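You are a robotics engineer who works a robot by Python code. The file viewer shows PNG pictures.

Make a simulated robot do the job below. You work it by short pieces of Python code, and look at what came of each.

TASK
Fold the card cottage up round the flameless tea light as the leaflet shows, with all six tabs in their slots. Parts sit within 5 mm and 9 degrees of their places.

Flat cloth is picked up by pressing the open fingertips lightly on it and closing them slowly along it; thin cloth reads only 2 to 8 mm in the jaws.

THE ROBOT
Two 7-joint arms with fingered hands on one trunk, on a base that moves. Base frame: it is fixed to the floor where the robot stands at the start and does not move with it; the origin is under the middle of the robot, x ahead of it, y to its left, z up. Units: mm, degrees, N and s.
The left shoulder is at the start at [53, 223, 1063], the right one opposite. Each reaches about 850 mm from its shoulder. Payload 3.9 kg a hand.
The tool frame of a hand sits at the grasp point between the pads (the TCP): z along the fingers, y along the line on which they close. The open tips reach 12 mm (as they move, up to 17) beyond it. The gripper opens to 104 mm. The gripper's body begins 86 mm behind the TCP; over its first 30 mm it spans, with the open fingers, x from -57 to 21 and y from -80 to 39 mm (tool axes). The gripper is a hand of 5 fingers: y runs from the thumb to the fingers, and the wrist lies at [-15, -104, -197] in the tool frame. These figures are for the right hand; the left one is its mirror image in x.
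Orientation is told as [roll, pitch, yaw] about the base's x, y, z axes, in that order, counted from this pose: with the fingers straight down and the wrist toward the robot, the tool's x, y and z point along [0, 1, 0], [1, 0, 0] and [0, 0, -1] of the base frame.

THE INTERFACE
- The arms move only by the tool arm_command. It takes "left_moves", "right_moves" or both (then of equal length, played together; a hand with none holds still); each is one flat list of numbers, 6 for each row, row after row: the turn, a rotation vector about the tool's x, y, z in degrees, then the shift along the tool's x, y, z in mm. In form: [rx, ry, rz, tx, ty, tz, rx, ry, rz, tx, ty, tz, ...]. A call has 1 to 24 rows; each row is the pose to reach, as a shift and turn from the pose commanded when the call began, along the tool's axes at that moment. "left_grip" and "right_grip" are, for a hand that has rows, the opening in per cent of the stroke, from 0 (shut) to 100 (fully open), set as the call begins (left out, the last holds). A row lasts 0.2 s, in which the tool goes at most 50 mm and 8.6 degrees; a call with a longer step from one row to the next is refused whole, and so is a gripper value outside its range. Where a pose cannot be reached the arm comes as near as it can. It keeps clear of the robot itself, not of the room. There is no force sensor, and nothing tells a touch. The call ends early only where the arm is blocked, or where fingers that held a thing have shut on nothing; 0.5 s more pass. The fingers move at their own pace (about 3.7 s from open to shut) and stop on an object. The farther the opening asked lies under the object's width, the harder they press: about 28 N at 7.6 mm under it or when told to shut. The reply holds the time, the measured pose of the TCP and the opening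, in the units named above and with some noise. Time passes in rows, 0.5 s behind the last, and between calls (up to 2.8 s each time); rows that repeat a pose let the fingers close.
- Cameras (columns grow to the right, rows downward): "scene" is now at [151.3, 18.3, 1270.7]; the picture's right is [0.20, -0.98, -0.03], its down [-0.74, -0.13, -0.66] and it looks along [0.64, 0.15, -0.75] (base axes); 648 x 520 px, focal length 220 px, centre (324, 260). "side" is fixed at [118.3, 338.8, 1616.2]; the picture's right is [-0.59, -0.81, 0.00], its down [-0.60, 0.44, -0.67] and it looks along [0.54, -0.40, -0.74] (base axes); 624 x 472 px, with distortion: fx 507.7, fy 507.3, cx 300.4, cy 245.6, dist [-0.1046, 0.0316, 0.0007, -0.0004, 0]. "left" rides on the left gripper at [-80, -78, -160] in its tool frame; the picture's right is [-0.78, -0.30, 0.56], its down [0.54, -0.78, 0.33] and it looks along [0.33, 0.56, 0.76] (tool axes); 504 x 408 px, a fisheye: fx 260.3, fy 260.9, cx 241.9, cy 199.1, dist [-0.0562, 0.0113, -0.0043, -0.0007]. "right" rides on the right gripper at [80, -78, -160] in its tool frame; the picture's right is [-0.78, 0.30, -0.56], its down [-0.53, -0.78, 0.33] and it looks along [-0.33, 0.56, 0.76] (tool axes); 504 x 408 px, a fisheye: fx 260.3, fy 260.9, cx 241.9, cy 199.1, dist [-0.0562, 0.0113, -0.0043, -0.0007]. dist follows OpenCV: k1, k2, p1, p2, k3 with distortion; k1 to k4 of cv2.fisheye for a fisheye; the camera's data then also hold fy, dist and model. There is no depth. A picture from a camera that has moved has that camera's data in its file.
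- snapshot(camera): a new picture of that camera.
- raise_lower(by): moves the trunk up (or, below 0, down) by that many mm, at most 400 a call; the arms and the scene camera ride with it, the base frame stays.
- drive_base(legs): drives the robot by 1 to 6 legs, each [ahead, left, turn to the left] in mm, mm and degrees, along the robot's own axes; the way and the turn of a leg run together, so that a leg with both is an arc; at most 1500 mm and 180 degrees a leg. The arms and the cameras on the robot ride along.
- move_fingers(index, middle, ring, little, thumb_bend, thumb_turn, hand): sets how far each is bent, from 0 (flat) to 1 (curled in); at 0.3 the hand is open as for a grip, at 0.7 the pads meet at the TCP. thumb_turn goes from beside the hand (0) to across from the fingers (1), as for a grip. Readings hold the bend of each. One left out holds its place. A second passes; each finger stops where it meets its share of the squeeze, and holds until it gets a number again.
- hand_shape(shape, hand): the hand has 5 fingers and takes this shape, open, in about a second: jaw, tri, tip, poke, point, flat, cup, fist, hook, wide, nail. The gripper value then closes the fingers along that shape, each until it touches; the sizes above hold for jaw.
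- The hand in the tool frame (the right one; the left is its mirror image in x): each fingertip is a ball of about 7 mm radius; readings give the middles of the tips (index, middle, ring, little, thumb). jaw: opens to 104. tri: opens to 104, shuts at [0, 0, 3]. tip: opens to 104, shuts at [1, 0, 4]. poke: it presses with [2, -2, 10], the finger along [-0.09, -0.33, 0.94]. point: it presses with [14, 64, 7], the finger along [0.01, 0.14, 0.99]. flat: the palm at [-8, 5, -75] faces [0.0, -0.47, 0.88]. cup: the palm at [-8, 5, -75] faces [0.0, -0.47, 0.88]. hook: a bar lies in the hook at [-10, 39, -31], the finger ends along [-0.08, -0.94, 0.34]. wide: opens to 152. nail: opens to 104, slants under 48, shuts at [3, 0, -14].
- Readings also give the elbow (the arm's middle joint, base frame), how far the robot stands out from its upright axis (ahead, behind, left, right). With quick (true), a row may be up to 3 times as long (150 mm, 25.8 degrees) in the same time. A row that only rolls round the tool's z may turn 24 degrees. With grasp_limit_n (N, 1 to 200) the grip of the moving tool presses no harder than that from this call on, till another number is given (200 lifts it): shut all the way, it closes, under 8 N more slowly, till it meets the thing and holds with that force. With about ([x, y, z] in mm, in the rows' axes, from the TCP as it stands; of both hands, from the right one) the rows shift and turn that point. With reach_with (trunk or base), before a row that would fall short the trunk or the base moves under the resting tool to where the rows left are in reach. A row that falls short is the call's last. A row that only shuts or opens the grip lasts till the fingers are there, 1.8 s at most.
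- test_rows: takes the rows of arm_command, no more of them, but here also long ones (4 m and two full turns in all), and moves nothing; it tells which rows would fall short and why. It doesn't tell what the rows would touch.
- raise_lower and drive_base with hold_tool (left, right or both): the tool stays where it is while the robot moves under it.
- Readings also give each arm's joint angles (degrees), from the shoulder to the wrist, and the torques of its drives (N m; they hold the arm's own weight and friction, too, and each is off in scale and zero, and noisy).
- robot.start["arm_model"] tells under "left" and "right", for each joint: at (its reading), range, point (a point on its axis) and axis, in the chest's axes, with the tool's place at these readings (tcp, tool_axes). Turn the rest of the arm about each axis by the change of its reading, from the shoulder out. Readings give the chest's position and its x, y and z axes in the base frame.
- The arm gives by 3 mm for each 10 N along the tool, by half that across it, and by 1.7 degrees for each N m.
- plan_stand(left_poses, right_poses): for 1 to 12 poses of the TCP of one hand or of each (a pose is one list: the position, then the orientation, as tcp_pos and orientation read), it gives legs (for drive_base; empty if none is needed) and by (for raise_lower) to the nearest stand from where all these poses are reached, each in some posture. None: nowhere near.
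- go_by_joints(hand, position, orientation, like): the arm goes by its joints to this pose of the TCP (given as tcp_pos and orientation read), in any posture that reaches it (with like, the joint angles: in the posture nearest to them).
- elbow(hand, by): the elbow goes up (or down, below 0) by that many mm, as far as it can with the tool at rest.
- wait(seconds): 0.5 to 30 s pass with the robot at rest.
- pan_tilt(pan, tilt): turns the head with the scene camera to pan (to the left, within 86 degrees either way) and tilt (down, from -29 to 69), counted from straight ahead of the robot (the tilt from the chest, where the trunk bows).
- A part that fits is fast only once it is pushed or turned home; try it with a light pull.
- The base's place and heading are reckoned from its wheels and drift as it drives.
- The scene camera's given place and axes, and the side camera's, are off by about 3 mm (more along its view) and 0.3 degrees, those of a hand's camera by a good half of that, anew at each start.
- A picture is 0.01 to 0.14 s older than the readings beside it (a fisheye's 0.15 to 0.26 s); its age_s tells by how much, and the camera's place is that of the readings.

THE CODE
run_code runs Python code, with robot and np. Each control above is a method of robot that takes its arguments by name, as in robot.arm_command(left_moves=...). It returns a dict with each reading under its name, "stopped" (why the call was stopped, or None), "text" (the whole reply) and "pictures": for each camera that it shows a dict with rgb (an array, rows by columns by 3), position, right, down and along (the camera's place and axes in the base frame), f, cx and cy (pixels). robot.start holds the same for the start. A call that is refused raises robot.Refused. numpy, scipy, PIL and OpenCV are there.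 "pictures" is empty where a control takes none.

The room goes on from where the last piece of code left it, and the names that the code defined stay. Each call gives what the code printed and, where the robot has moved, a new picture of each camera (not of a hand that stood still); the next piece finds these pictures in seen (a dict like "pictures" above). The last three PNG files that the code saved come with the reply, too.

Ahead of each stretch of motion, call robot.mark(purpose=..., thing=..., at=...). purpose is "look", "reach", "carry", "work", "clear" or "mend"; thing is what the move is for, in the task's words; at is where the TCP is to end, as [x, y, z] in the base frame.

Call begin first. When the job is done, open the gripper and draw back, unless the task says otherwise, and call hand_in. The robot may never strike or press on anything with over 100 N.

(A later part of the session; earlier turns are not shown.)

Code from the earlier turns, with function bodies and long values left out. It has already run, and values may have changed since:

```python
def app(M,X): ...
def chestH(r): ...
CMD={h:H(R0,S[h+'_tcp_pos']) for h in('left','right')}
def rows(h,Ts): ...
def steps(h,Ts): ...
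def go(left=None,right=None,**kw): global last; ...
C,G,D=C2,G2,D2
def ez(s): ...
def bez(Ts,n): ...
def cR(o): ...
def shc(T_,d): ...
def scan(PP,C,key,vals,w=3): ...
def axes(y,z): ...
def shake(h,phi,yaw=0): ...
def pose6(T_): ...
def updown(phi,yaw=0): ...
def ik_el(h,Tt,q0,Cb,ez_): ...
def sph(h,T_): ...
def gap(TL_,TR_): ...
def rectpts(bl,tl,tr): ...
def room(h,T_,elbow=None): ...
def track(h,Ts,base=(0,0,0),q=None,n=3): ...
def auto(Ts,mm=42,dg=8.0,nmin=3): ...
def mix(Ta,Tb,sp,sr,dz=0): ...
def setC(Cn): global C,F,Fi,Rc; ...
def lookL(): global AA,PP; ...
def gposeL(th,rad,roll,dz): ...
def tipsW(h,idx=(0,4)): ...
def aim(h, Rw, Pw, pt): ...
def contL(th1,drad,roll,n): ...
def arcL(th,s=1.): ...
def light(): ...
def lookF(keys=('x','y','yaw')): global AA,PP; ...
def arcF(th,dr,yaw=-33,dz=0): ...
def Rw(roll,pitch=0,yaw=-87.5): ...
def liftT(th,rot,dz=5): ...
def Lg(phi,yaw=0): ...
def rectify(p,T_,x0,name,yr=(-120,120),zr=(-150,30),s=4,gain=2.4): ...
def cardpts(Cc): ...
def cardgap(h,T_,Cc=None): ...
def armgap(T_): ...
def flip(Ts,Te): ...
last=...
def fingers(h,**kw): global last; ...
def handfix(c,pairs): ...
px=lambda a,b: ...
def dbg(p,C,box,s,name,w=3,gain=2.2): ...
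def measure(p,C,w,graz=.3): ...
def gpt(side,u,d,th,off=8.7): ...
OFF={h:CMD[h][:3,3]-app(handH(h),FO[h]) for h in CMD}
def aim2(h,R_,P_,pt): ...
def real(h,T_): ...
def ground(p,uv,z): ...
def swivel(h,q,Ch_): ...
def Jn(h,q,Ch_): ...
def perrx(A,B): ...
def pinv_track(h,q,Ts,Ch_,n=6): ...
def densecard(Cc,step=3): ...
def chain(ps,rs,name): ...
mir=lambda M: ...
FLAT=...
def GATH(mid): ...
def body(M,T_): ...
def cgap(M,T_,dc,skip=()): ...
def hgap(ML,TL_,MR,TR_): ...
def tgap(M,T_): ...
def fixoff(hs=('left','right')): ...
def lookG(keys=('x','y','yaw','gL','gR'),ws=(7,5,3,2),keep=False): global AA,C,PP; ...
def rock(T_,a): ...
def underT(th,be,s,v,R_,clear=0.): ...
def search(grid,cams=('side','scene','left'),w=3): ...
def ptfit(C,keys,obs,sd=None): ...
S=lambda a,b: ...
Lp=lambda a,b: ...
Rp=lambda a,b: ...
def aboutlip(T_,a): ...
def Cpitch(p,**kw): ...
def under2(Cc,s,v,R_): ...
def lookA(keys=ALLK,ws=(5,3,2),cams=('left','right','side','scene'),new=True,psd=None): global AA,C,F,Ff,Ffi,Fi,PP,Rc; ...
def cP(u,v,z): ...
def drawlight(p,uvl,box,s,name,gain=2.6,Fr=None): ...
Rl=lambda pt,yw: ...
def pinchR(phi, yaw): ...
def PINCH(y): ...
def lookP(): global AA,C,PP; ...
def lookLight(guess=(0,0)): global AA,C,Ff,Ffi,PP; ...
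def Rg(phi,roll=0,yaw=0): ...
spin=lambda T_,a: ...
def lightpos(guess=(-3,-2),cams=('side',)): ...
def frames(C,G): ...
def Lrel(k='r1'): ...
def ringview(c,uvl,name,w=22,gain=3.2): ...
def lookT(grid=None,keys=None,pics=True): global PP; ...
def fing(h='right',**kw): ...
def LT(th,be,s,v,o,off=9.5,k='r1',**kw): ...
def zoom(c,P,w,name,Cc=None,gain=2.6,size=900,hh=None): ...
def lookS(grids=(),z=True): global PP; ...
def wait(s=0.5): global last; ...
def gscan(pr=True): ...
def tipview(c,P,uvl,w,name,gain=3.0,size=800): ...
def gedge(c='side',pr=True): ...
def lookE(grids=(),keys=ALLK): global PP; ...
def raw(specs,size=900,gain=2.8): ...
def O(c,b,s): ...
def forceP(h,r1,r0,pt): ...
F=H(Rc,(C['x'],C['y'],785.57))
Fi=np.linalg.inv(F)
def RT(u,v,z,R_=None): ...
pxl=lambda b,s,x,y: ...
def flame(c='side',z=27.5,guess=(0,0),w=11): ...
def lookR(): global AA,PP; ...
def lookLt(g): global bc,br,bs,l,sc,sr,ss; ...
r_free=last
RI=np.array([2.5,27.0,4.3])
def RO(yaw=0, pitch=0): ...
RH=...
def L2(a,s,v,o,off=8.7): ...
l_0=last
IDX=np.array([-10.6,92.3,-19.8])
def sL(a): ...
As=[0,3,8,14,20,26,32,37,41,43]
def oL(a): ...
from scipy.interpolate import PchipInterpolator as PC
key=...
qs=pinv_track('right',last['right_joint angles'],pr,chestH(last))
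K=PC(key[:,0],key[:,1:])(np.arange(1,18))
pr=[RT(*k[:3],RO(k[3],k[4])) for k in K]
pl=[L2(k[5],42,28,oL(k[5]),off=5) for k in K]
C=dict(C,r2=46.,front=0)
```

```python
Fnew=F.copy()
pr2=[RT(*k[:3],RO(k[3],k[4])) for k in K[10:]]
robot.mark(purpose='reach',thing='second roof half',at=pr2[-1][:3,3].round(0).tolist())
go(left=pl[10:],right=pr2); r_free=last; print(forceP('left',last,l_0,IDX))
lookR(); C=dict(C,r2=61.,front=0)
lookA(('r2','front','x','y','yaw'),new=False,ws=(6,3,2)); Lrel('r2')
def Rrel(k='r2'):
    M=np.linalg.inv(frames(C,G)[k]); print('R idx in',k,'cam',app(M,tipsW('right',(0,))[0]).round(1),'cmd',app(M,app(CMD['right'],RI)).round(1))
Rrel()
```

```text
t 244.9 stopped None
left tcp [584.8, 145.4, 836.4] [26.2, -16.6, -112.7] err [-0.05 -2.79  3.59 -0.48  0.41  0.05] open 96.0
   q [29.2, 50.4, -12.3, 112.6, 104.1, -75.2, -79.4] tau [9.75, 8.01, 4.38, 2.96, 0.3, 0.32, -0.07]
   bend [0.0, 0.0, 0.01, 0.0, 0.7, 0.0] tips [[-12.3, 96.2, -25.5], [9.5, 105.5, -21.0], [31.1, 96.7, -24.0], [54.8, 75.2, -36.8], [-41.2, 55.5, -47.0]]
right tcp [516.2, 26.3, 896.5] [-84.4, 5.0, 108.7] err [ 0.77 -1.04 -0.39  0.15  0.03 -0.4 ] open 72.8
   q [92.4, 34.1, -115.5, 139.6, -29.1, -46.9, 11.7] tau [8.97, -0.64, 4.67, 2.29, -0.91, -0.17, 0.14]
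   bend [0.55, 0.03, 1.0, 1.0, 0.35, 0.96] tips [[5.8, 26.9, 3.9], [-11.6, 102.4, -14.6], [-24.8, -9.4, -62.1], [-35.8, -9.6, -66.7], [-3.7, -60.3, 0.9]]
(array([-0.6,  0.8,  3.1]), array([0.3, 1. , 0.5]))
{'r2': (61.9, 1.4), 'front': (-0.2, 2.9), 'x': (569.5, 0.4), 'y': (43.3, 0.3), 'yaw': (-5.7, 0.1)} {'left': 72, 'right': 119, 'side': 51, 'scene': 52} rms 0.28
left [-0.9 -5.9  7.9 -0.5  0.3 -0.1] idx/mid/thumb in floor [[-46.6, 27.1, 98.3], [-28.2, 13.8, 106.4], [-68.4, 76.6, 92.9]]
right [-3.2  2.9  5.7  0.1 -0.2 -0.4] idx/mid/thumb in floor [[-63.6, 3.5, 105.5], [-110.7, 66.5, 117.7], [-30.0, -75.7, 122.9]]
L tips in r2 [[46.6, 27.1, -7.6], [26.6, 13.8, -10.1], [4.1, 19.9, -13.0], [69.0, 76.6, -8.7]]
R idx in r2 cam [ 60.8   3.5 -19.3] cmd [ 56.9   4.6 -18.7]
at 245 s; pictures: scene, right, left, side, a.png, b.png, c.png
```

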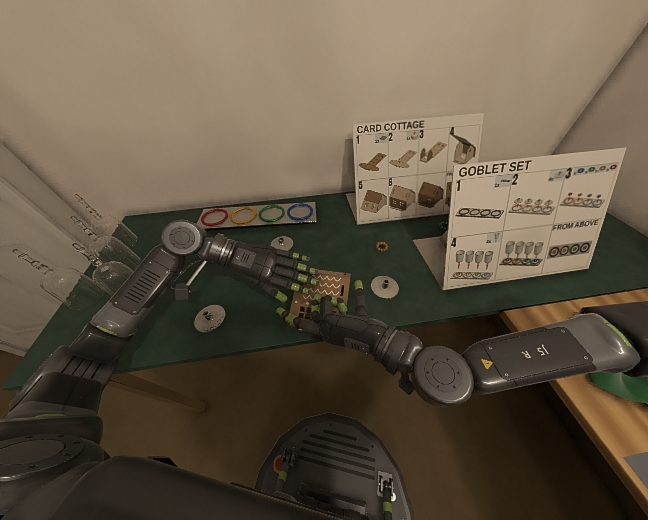

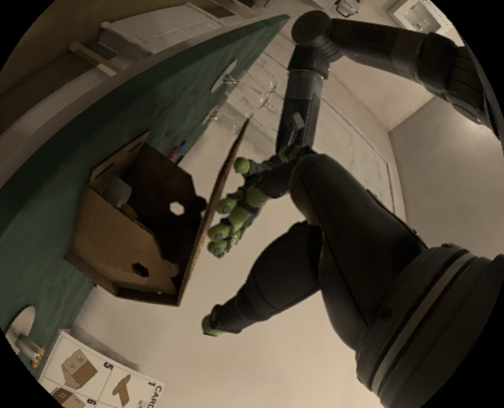

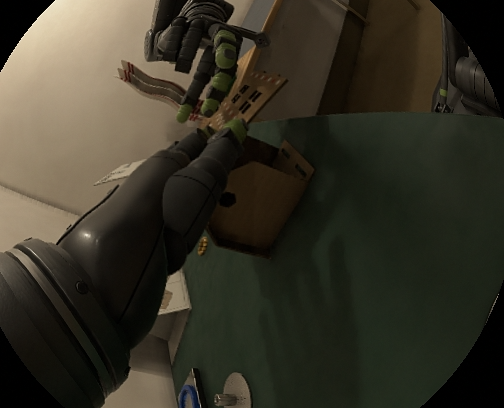

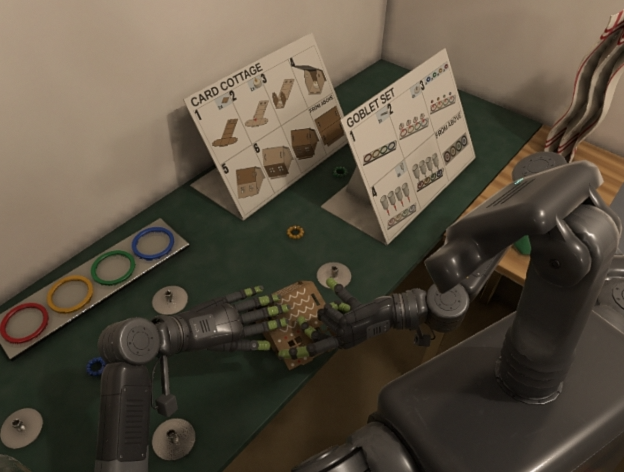

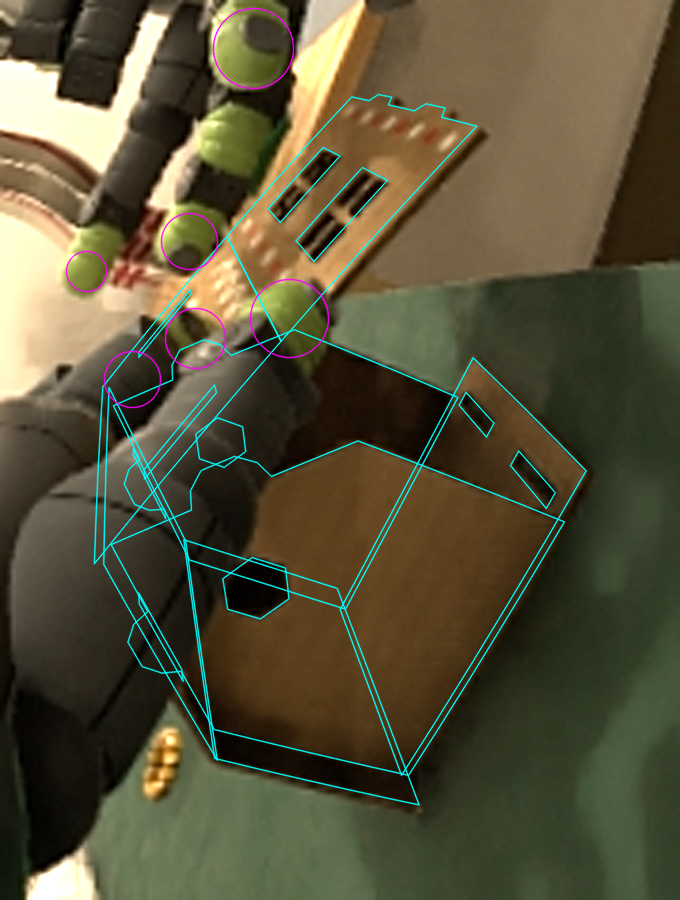

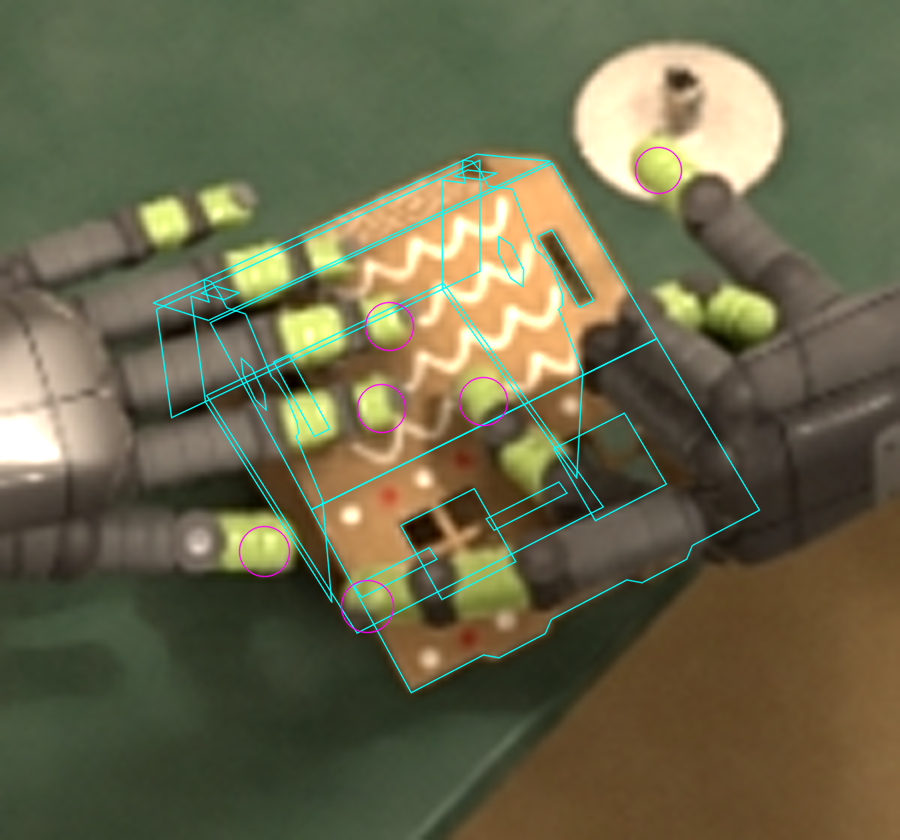

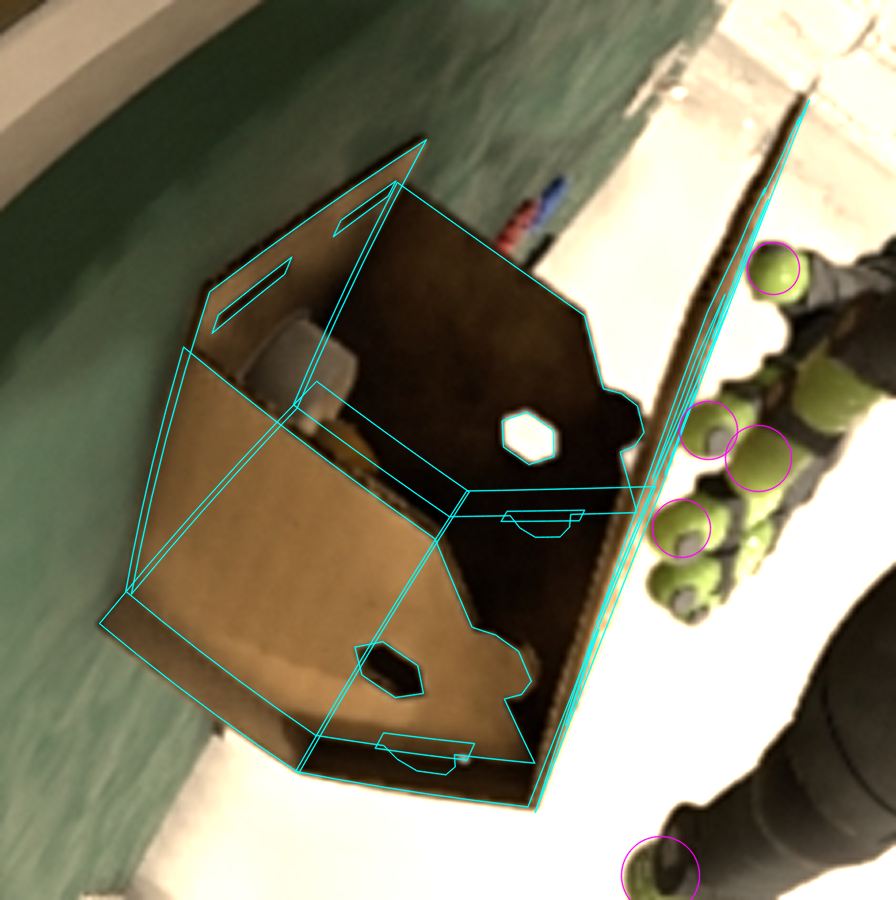

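```python
ROFF=np.array([-3.3,-0.8,-0.6])
def R2(a,s,v,off=8.7,k='r2',R_=None,**kw):
    return RT(*app(Fi,app(frames(dict(C,r2=a,**kw),G)[k],[s,v,-off])),R_)
TIPS=np.array([(-12.3,95,-23.5),(10,105.6,-19.5),(31,97,-24),(55,75,-37),(-41,56,-47)])
IDX=TIPS[0].copy(); OFF['left']=np.array([4.2,3.0,-7.0])
M1=np.linalg.inv(frames(C,G)['r1']); dc=densecard(dict(C,r2=80,front=0))
print('check',app(Fi,app(real('left',CMD['left']),last['left_fingertips'][0])),app(Fi,tipsW('left',(0,))))
for o in((0,-16,-99),(-15,-16,-92),(-25,-16,-88),(-25,-18,-94),(-32,-16,-88)):
    T_=LT(90,45,37,20,o,off=8.7); q=pinv_track('left',last['left_joint angles'],bez([CMD['left'],T_],5),chestH(last))[-1]
    print(o,app(M1,app(real('left',T_),TIPS)).round(0).tolist(),q.round(0),cgap(FLAT,real('left',T_),dc,skip=('idx0',)),tgap(FLAT,real('left',T_)))
```

```text
check [-46.15  25.21  97.45] [[-46.6   27.15  98.35]]
(0, -16, -99) [[37.0, 20.0, -8.0], [22.0, 5.0, -22.0], [8.0, 11.0, -39.0], [-7.0, 32.0, -64.0], [61.0, 68.0, -2.0]] [ 52.  40. -28.  86. 103. -93. -67.] (0.7, 'thumb0', 'r1') (82, 'idx0', 122, 'palmL0')
(-15, -16, -92) [[37.0, 20.0, -8.0], [18.0, 6.0, -18.0], [1.0, 14.0, -31.0], [-18.0, 36.0, -51.0], [64.0, 67.0, -7.0]] [ 54.  39. -31.  81. 107. -98. -57.] (1.9, 'thumb0', 'r1') (76, 'ring0', 110, 'palmL0')
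(-25, -16, -88) [[37.0, 20.0, -8.0], [17.0, 7.0, -15.0], [-3.0, 15.0, -25.0], [-24.0, 37.0, -41.0], [65.0, 66.0, -11.0]] [  55.   38.  -33.   76.  110. -101.  -51.] (4.5, 'thumb0', 'r1') (65, 'lit0', 101, 'palmL0')
(-25, -18, -94) [[37.0, 20.0, -8.0], [18.0, 5.0, -14.0], [-2.0, 10.0, -25.0], [-26.0, 29.0, -41.0], [60.0, 68.0, -13.0]] [  59.   34.  -35.   69.  110. -106.  -58.] (5.5, 'mid0', 'r1') (64, 'lit0', 87, 'palmL0')
(-32, -16, -88) [[37.0, 20.0, -8.0], [17.0, 6.0, -13.0], [-4.0, 13.0, -20.0], [-28.0, 35.0, -34.0], [63.0, 67.0, -15.0]] [  58.   36.  -35.   70.  112. -105.  -50.] (3.5, 'mid0', 'r1') (57, 'lit0', 90, 'palmL0')
at 245 s; pictures: none, as the robot has not moved
```

```python
oB=(-28,-16,-88)
def LP(u,v,z,o): return aim2('left',cR(o),app(F,[u,v,z]),IDX)
print(app(Fi,app(real('left',CMD['left']),IDX)))
Lb=LT(90,45,38,23,oB,off=14)
pl=[CMD['left']]*2+bez([CMD['left'],LP(-50,28,132,(24,-16,-107)),LP(5,27,142,(-8,-16,-96)),LP(44,24,116,oB),Lb],11)
As=np.r_[62,62,64,np.linspace(66,71,10)]; offs=np.r_[14,9.5,[8.3]*11]; ss=np.r_[57,54,[53.5]*11]
pr=[R2(a,s,5,o,R_=RO(y,p)) for a,s,o,y,p in zip(As,ss,offs,np.r_[18,16,[15]*11],np.r_[5,3.5,np.linspace(3,0,11)])]
qs=pinv_track('right',last['right_joint angles'],pr,chestH(last))
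for a,Tr,Tl,q in zip(As,pr,pl,qs):
    dc=densecard(dict(C,r2=a,front=0)); Tr_=shc(Tr,ROFF)
    print(round(a),cgap(RH,Tr_,dc,skip=('idx0',)),cgap(FLAT,real('left',Tl),dc),hgap(FLAT,real('left',Tl),RH,Tr_),app(Fi,app(real('left',Tl),IDX)).round(0),q[3].round(0))
print(robot.test_rows(left_moves=rows('left',pl),right_moves=rows('right',pr))['text'].split('\n')[0],steps('left',pl))
```

```text
[-45.11  25.58  95.4 ]
62 (10.1, 'idx1', 'front') (-6.7, 'idx0', 'r2') (11, 'idx0', 'idx0') [-45.  26.  95.] 138.0
62 (6.0, 'idx1', 'front') (-6.7, 'idx0', 'r2') (8, 'idx0', 'idx0') [-45.  26.  95.] 138.0
64 (5.5, 'idx1', 'front') (2.5, 'idx0', 'r2') (8, 'idx0', 'idx0') [-45.  26. 104.] 138.0
66 (6.2, 'idx1', 'front') (12.3, 'idx0', 'r2') (15, 'idx0', 'idx0') [-41.  27. 114.] 138.0
67 (6.4, 'idx1', 'front') (18.3, 'idx0', 'r2') (26, 'idx0', 'idx0') [-32.  27. 124.] 138.0
67 (6.6, 'idx1', 'front') (18.3, 'mid0', 'r2') (39, 'idx0', 'idx0') [-18.  27. 130.] 138.0
68 (6.8, 'idx1', 'front') (14.6, 'idx0', 'r2') (51, 'idx0', 'idx0') [ -2.  26. 131.] 138.0
68 (7.0, 'idx1', 'front') (14.4, 'idx0', 'r1') (61, 'idx0', 'idx0') [ 14.  25. 126.] 138.0
69 (7.2, 'idx1', 'front') (16.2, 'idx0', 'r1') (67, 'idx0', 'idx0') [ 25.  24. 118.] 138.0
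69 (7.4, 'idx1', 'front') (13.7, 'idx0', 'r1') (70, 'idx0', 'idx0') [ 30.  24. 110.] 138.0
70 (7.7, 'idx1', 'front') (8.9, 'idx0', 'r1') (69, 'idx0', 'idx0') [ 30.  23. 103.] 138.0
70 (7.9, 'idx1', 'front') (4.4, 'idx0', 'r1') (66, 'idx0', 'idx0') [28. 23. 98.] 138.0
71 (8.1, 'idx1', 'front') (2.5, 'idx0', 'r1') (65, 'idx0', 'idx0') [27. 23. 97.] 138.0
every row is in reach (13, np.float64(9.0), np.float64(9.7))
at 245 s; pictures: scene, side
```

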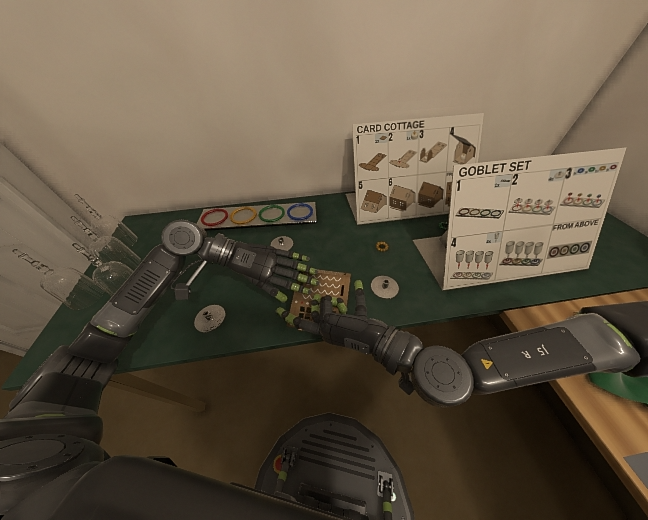

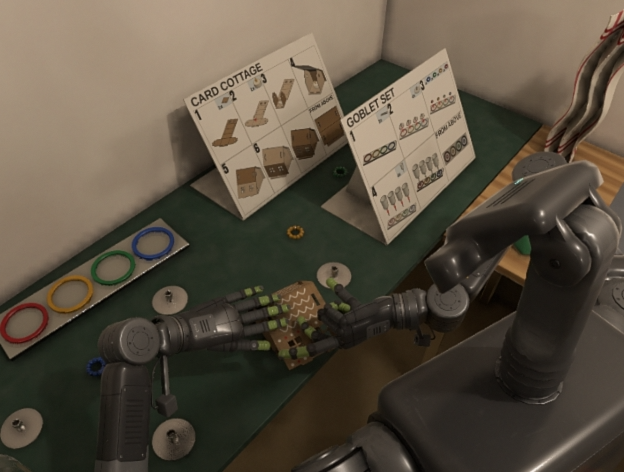

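```python
pl=[CMD['left']]*2+[shc(CMD['left'],(0,0,2))]+bez([shc(CMD['left'],(0,0,2)),LP(-50,28,132,(24,-16,-107)),LP(5,27,142,(-8,-16,-96)),LP(44,24,116,oB),Lb],13)
As=np.r_[62,62,64,np.linspace(66,71,13)]; offs=np.r_[14,9.5,[8.3]*14]; ss=np.r_[57,54,[53.5]*14]
pr=[R2(a,s,5,o,R_=RO(y,p)) for a,s,o,y,p in zip(As,ss,offs,np.r_[18,16,[15]*14],np.r_[5,3.5,np.linspace(3,0,14)])]
print(steps('left',pl))
robot.mark(purpose='work',thing='second roof half',at=pr[-1][:3,3].round(0).tolist())
go(left=pl,right=pr); l_0=last; print(forceP('right',last,r_free,RI))
lookR(); C=dict(C,r2=69.,front=0)
lookA(('r2','x','y','yaw'),new=False,ws=(6,3,2)); Lrel('r1'); Rrel()
```

```text
(16, np.float64(7.4), np.float64(8.2))
t 248.6 stopped None
left tcp [607.4, 148.9, 827.0] [-28.0, -16.2, -93.7] err [-0.74 -1.46  3.34 -0.2   0.01  0.03] open 0.0
   q [56.7, 37.6, -33.0, 74.8, 111.7, -103.1, -49.5] tau [15.72, 4.93, 4.46, 3.99, 0.95, 0.04, -0.14]
   bend [0.0, 0.0, 0.01, 0.0, 0.7, 0.0] tips [[-11.8, 96.1, -26.2], [9.5, 105.5, -21.0], [31.1, 96.7, -24.0], [54.8, 75.2, -36.8], [-41.2, 55.5, -47.0]]
right tcp [525.7, 27.4, 881.2] [-78.6, 4.5, 104.5] err [ 0.6   0.19  0.9   0.15 -0.19 -0.1 ] open 76.5
   q [93.1, 30.5, -115.2, 138.4, -21.0, -52.1, 12.6] tau [8.52, -0.96, 4.36, 1.74, -0.67, 0.2, 0.25]
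   bend [0.53, 0.03, 1.0, 1.0, 0.35, 0.96] tips [[7.8, 30.2, 2.9], [-11.6, 102.4, -14.6], [-24.8, -9.4, -62.1], [-35.8, -9.6, -66.7], [-3.7, -60.3, 0.9]]
(array([-1.2, -3.8,  2.5]), array([0.8, 1. , 0.5]))
{'r2': (67.3, 0.2), 'x': (580.2, 0.4), 'y': (39.4, 0.3), 'yaw': (-5.6, 0.2)} {'left': 88, 'right': 64, 'side': 62, 'scene': 48} rms 0.34
left [ 2.5 -5.2  5.3 -0.3 -0.1 -0. ] idx/mid/thumb in floor [[21.4, 27.9, 101.0], [38.2, 15.3, 89.6], [3.6, 75.4, 120.4]]
right [-2.2 -6.5  4.6  0.2 -0.2 -0.4] idx/mid/thumb in floor [[-64.6, 0.9, 85.8], [-102.1, 65.7, 102.7], [-34.1, -83.1, 104.4]]
L tips in r1 [[45.0, 27.9, -12.7], [25.2, 15.3, -16.7], [4.1, 22.3, -24.3], [71.4, 75.4, -13.7]]
R idx in r2 cam [67.   0.9 -7.1] cmd [60.9  8.8 -8.3]
at 249 s; pictures: scene, right, left, side, a.png, b.png, c.png
```

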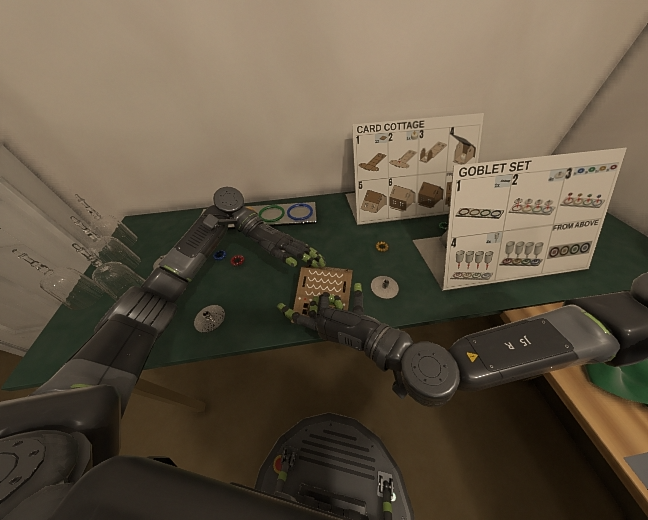

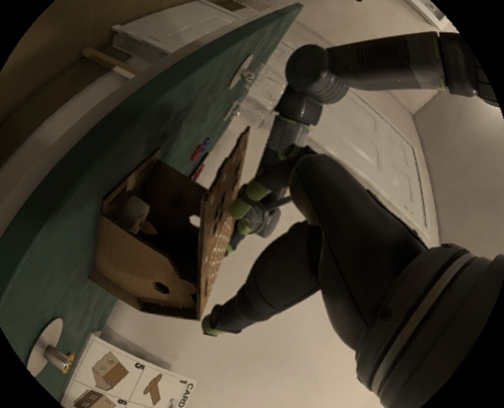

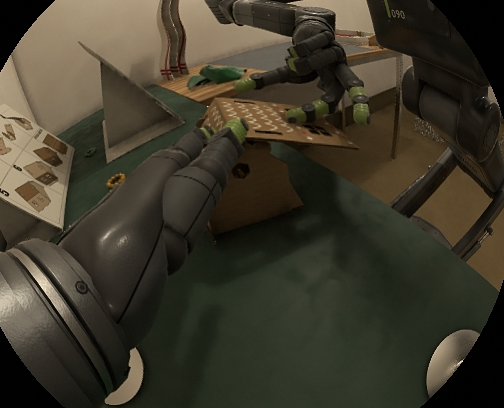

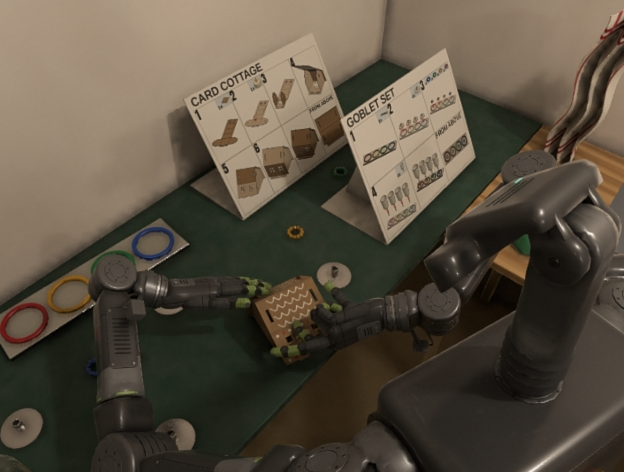

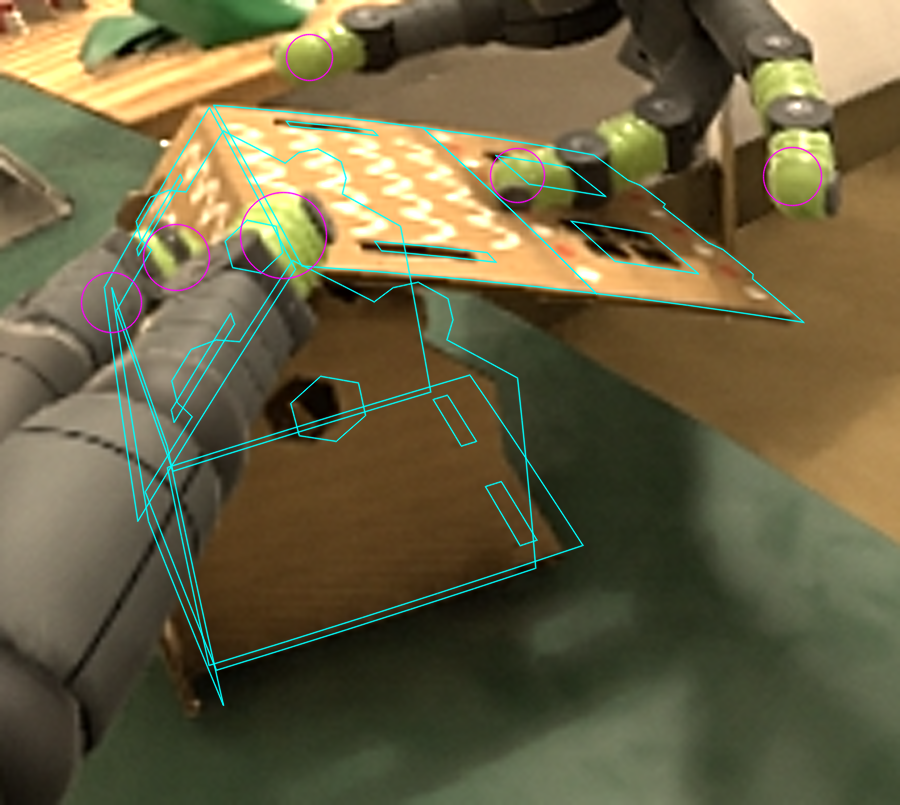

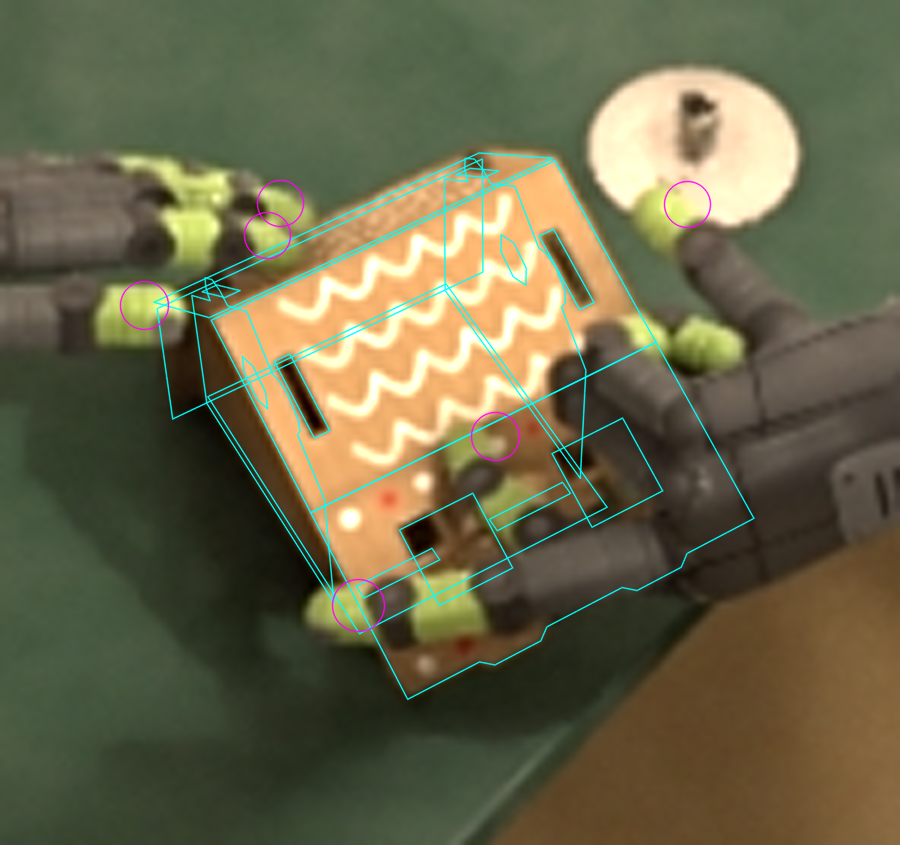

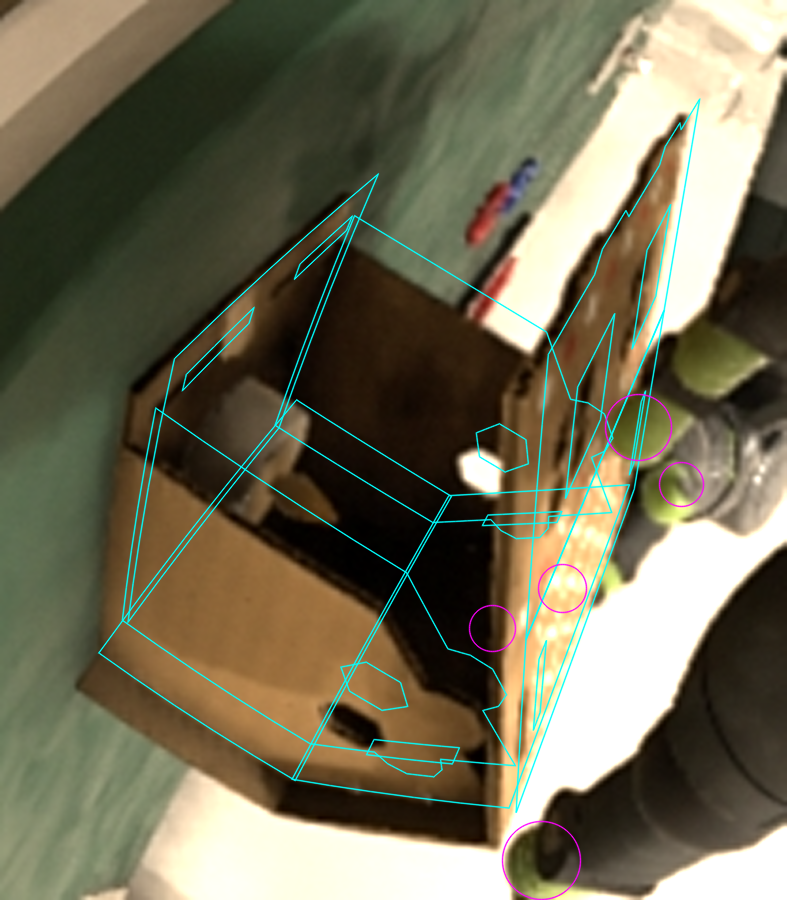

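```python
print({c:D[c].round(2) for c in D})
raw([('left',[-20,30,55],95),('side',[-30,0,80],60),('right',[-20,-20,60],105)],size=950,gain=2.6)
```

```text
{'side': array([ 0.94,  2.08,  4.44, -0.15,  0.04, -0.03]), 'scene': array([ 0.54, -0.55, -3.76,  0.01, -0.05,  0.1 ]), 'left': array([-2.  ,  0.  ,  0.8 ,  0.  , -0.15,  0.03]), 'right': array([ 4.96,  1.55, -1.14,  0.07, -0.02, -0.03])}
left (167, 67, 357, 257) 5.0
side (231, 249, 351, 369) 7.916666666666667
right (70, 142, 280, 352) 4.523809523809524
at 249 s; pictures: a.png, b.png, c.png
```

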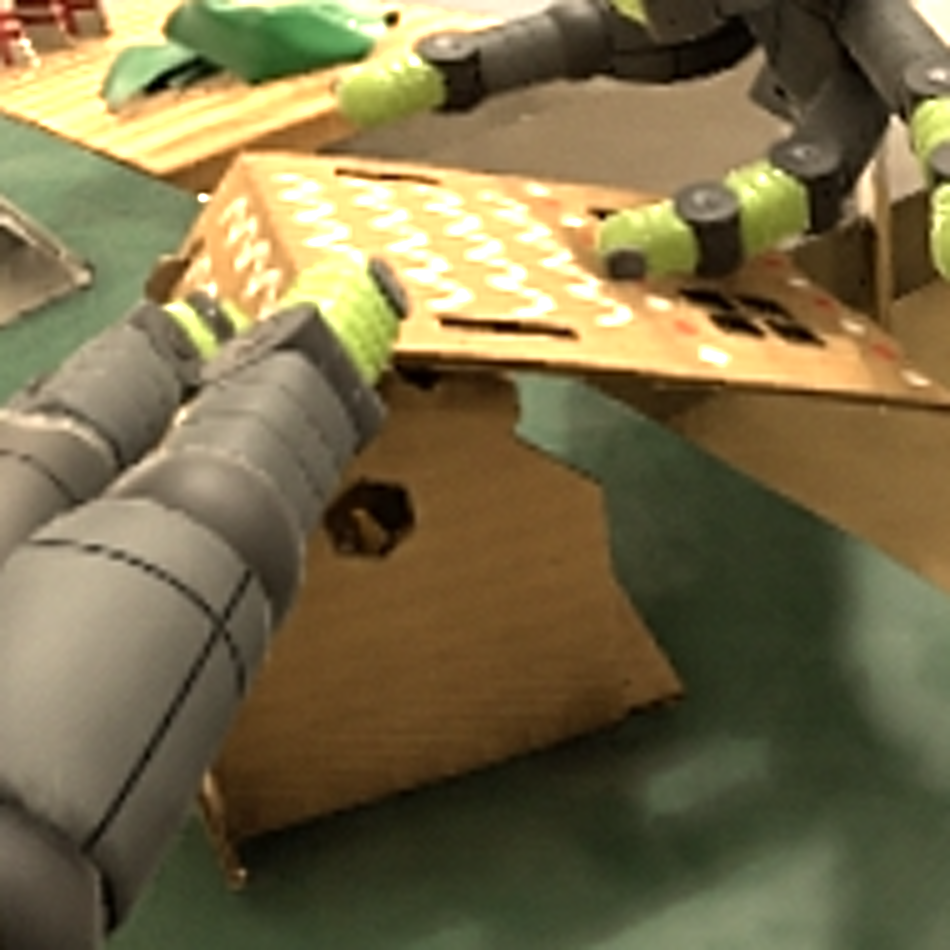

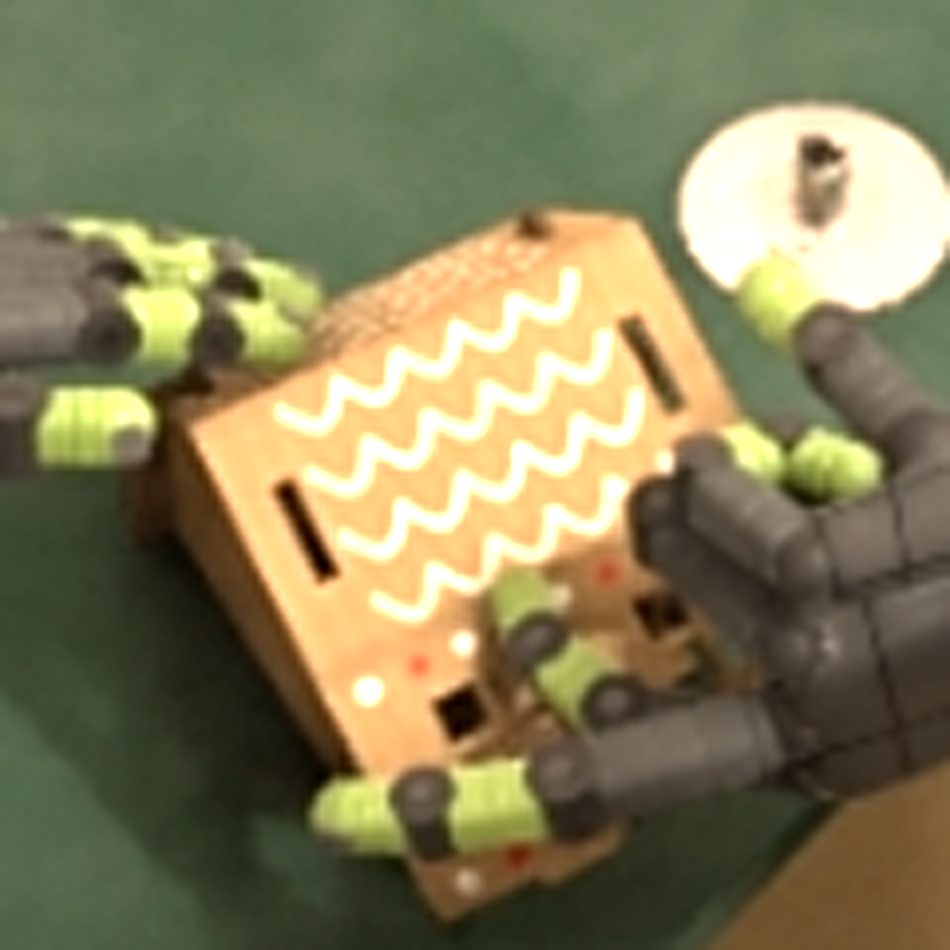

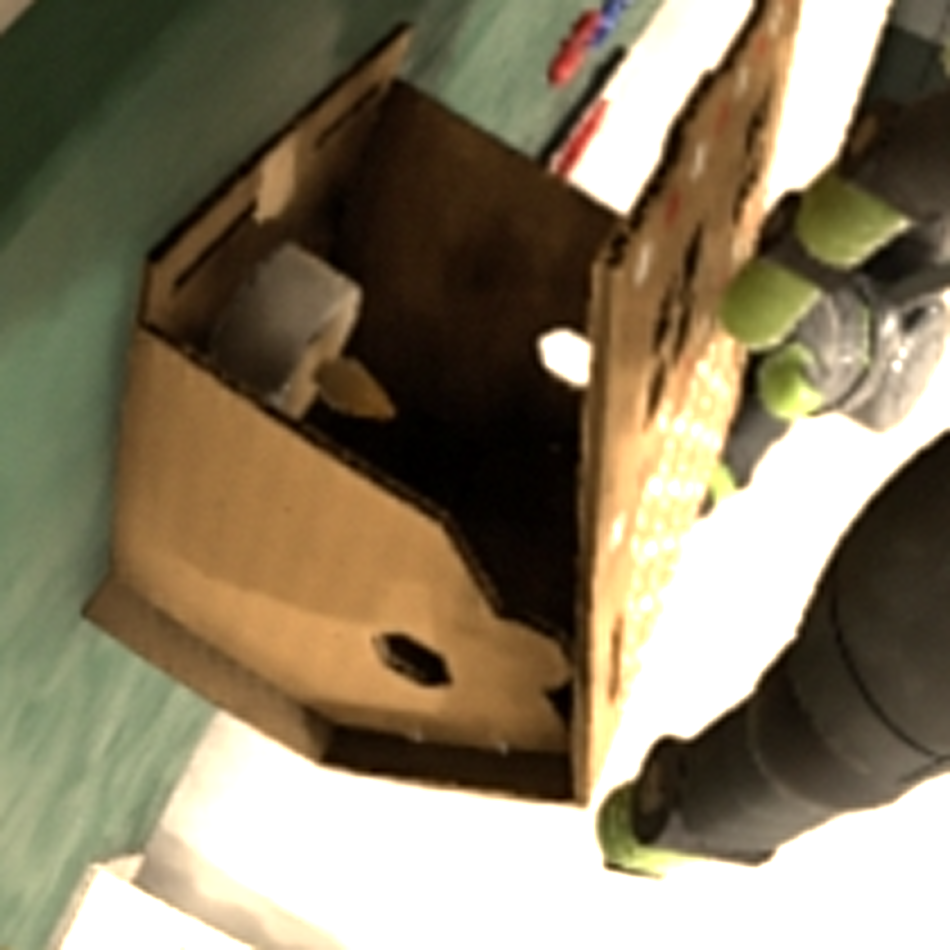

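```python
oa=O('left',(167,67),5.0); ob=O('side',(231,249),7.9167); oc=O('right',(70,142),4.5238)
obs=[oa('floor',(-56.5,44.2,0),681,692),oa('back',(0,57.5,0),238,885),oa('r2',(0,-57.5,-1),243,152),oa('r2',(18.6,44.2,-1.2),442,320),oa('r2',(43.6,44.2,-1.2),577,333),oa('r2',(18.6,-44.2,-1.2),337,172),oa('r2',(43.6,-44.2,-1.2),438,180),
 ob('r2',(0,57.5,-1),188,428),ob('r2',(0,-57.5,-1),636,219),ob('r2',(18.6,44.2,-1.2),286,485),ob('r2',(43.6,44.2,-1.2),326,578),ob('r2',(18.6,-44.2,-1.2),630,317),ob('r2',(43.6,-44.2,-1.2),675,409),ob('front',(58.6,57.5,0),447,920),
 oc('floor',(-56.5,44.2,0),408,25),oc('floor',(-56.5,-44.2,0),148,260),oc('back',(0,-57.5,0),84,610),oc('back',(60,-57.5,0),320,762),oc('r2',(0,-57.5,0),583,803),oc('front',(58.6,-57.5,0),605,258)]
C=ptfit(dict(C,x=575,y=42),['x','y','yaw','r2','front'],obs)
Ct=ptfit(C,['x','y','yaw','r2','front','pitch','z'],obs)
lookA(('r2','x','y','yaw'),new=False,ws=(3,2)); Lrel('r1'); Rrel()
```

```text
{'x': np.float64(582.1), 'y': np.float64(38.4), 'yaw': np.float64(-5.8), 'r2': np.float64(68.7), 'front': np.float64(-3.0)} [ 1.4 -2.2  1.4 -3.2  0.4 -1.  -1.7 -1.1 -1.2 -0.3 -0.7 -0.5  0.1  0.7 -0.3 -0.5 -0.4 -0.  -1.1 -1.4  0.3 -0.5 -1.1 -0.6 -0.2 -0.1 -1.  -0.3  1.2 -0.7  2.5
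 -1.3  0.3 -0.6  0.3 -0.2 -0.4 -0.5 -0.3  1.1]
{'x': np.float64(583.9), 'y': np.float64(38.5), 'yaw': np.float64(-5.5), 'r2': np.float64(66.6), 'front': np.float64(-2.0), 'pitch': np.float64(-1.2), 'z': np.float64(784.7)} [ 0.1 -0.3  0.  -2.4  0.7 -0.4 -0.6 -0.7 -0.1 -0.3 -0.3 -0.1  0.5  0.8 -0.2  0.2 -0.5  0.4 -1.  -0.9  0.5 -0.  -1.1 -0.2 -0.1  0.2 -0.6  0.2 -1.1 -0.5 -0.
 -0.9  0.6 -0.   0.5 -0.3 -1.2 -1.3 -0.1  0.7]
{'r2': (67.3, 0.1), 'x': (580.6, 0.4), 'y': (39.0, 0.3), 'yaw': (-5.7, 0.1)} {'left': 127, 'right': 114, 'side': 64, 'scene': 67} rms 0.27
left [-2.5 -5.5  3.1 -0.3  0.3 -0. ] idx/mid/thumb in floor [[16.3, 27.5, 98.8], [33.0, 14.9, 87.4], [-1.4, 74.9, 118.3]]
right [-2.8  3.8  5.3  0.3 -0.2 -0.2] idx/mid/thumb in floor [[-66.8, 11.3, 86.6], [-104.6, 75.9, 103.5], [-35.9, -72.6, 105.2]]
L tips in r1 [[47.1, 27.5, -7.6], [27.2, 14.9, -11.4], [6.0, 21.9, -18.9], [73.4, 74.9, -8.7]]
R idx in r2 cam [68.8 11.3 -8.7] cmd [61.3  9.1 -8.5]
at 249 s; pictures: a.png, b.png, c.png
```

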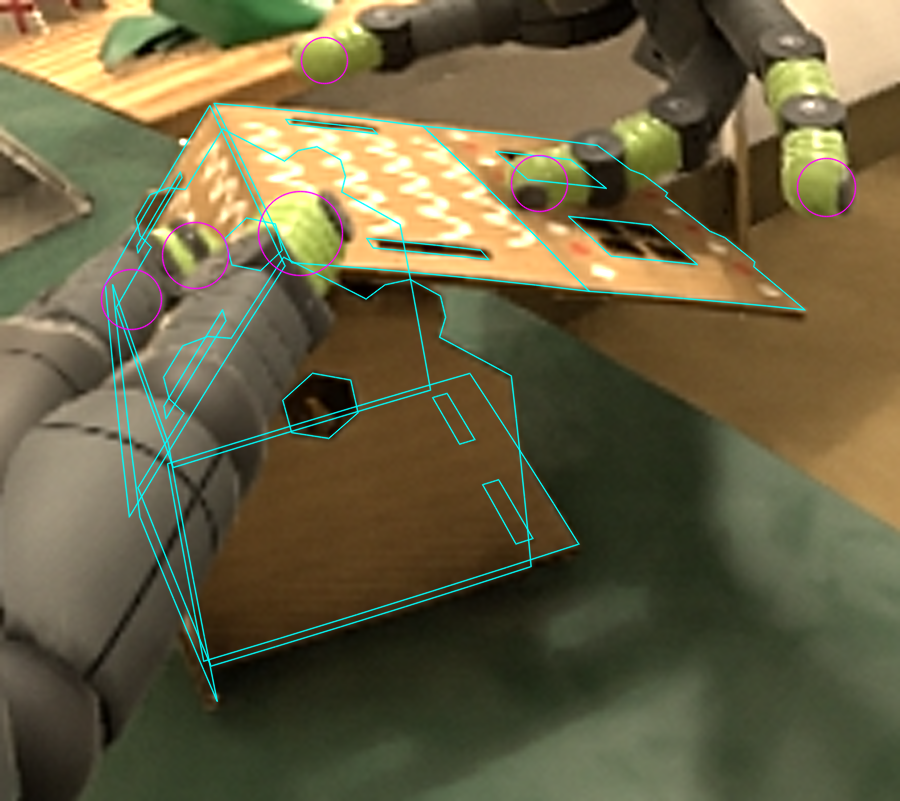

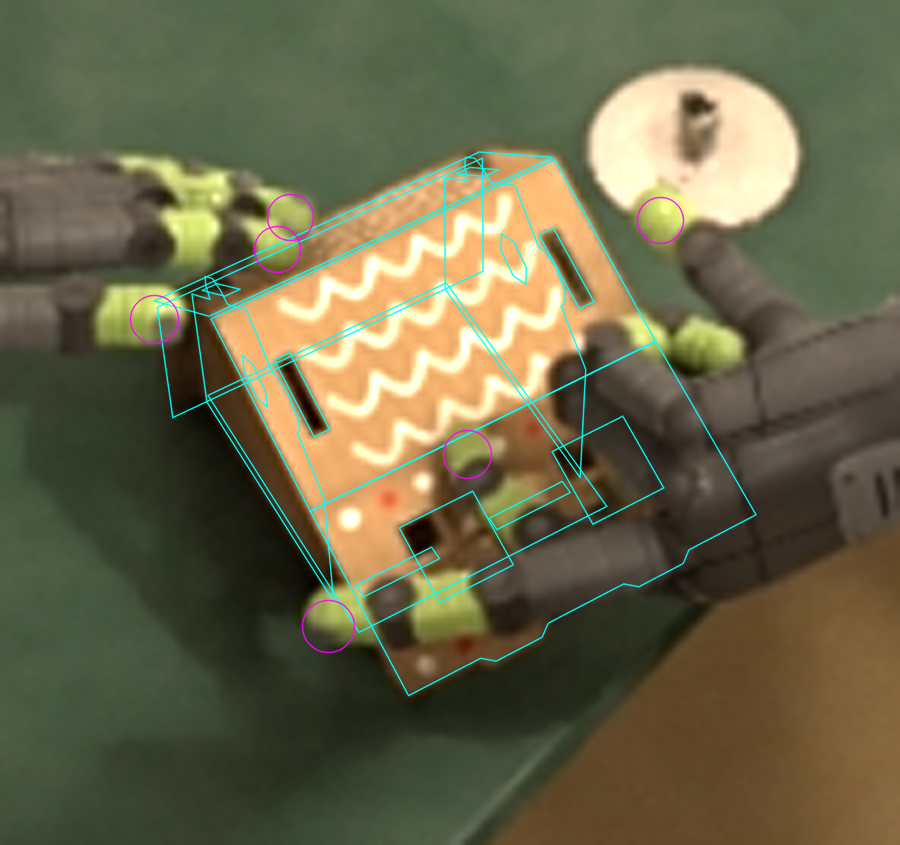

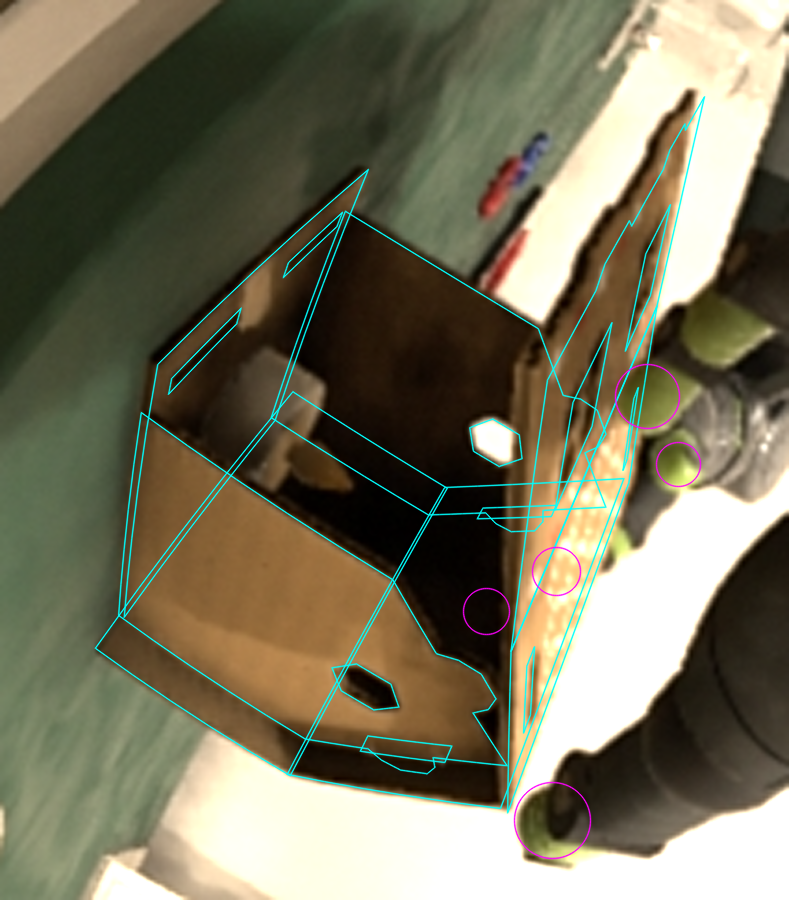

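```python
ROFF=np.array([-5,2,-2.2]); C=dict(C,front=0.)
M2=np.linalg.inv(frames(C,G)['r2']); s0=app(M2,app(shc(CMD['right'],ROFF),RI)); print(s0)
L0=CMD['left'].copy(); dL=np.array([-.5,0,-.866])
fr=ez(np.arange(1,7)/6)
pr=[R2(67.3+15*f,s0[0]-4.5*f,s0[1],-s0[2]) for f in fr]; pl=[shc(L0,dL*7.5*f) for f in fr]
robot.mark(purpose='work',thing='second roof half',at=pr[-1][:3,3].round(0).tolist())
go(left=pl,right=pr); print(forceP('right',last,r_free,RI),forceP('left',last,l_0,IDX))
lookR(); C=dict(C,r2=81.)
lookA(('r2','front','x','y','yaw'),new=False,ws=(6,3,2)); Lrel('r1'); Rrel()
```

```text
[66.79 11.07 -8.32]
t 250.5 stopped None
left tcp [605.2, 149.3, 822.7] [-28.1, -16.8, -93.3] err [ 0.8  -1.44  5.54 -0.79  0.14  0.4 ] open 0.0
   q [55.6, 37.8, -32.6, 75.1, 111.9, -102.5, -49.9] tau [13.41, 4.6, 2.93, 3.61, 0.17, -0.77, -0.28]
   bend [0.0, 0.0, 0.01, 0.0, 0.7, 0.0] tips [[-13.5, 97.5, -27.9], [10.7, 106.0, -20.3], [31.1, 96.7, -24.0], [54.8, 75.2, -36.8], [-41.2, 55.5, -47.0]]
right tcp [534.1, 24.9, 867.8] [-78.5, 4.5, 104.6] err [-1.22 -1.29  1.02  0.12 -0.09 -0.01] open 70.7
   q [91.3, 31.1, -115.4, 135.7, -23.4, -49.5, 13.3] tau [9.49, 0.62, 4.79, 1.26, -0.81, -0.28, 0.17]
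   bend [0.56, 0.03, 1.0, 1.0, 0.35, 0.96] tips [[5.6, 24.9, 5.7], [-11.6, 102.4, -14.6], [-24.8, -9.4, -62.1], [-35.8, -9.6, -66.7], [-3.7, -60.3, 0.9]]
(array([-2. , -1.6,  1.2]), array([0.9, 1.1, 0.5])) (array([ 2.5, -0.6,  3.9]), array([0.4, 0.8, 0.4]))
{'r2': (82.4, 0.2), 'front': (-0.9, 0.3), 'x': (582.8, 0.4), 'y': (38.2, 0.2), 'yaw': (-3.2, 0.1)} {'left': 83, 'right': 166, 'side': 61, 'scene': 50} rms 0.25
left [ 0.6 -5.2  6.9 -0.9  0.2  0.4] idx/mid/thumb in floor [[14.2, 28.0, 99.6], [32.0, 14.6, 84.7], [-1.1, 76.9, 116.0]]
right [-2.4  4.1  5.9  0.3 -0.1 -0. ] idx/mid/thumb in floor [[-53.3, 10.7, 75.7], [-93.2, 80.7, 90.6], [-30.3, -70.3, 92.2]]
L tips in r1 [[49.1, 28.0, -6.7], [26.0, 14.6, -8.8], [5.9, 21.6, -16.7], [71.5, 76.9, -7.2]]
R idx in r2 cam [60.  10.7 -9.4] cmd [58.4 11.8 -8.2]
at 251 s; pictures: scene, right, left, side, a.png, b.png, c.png
```

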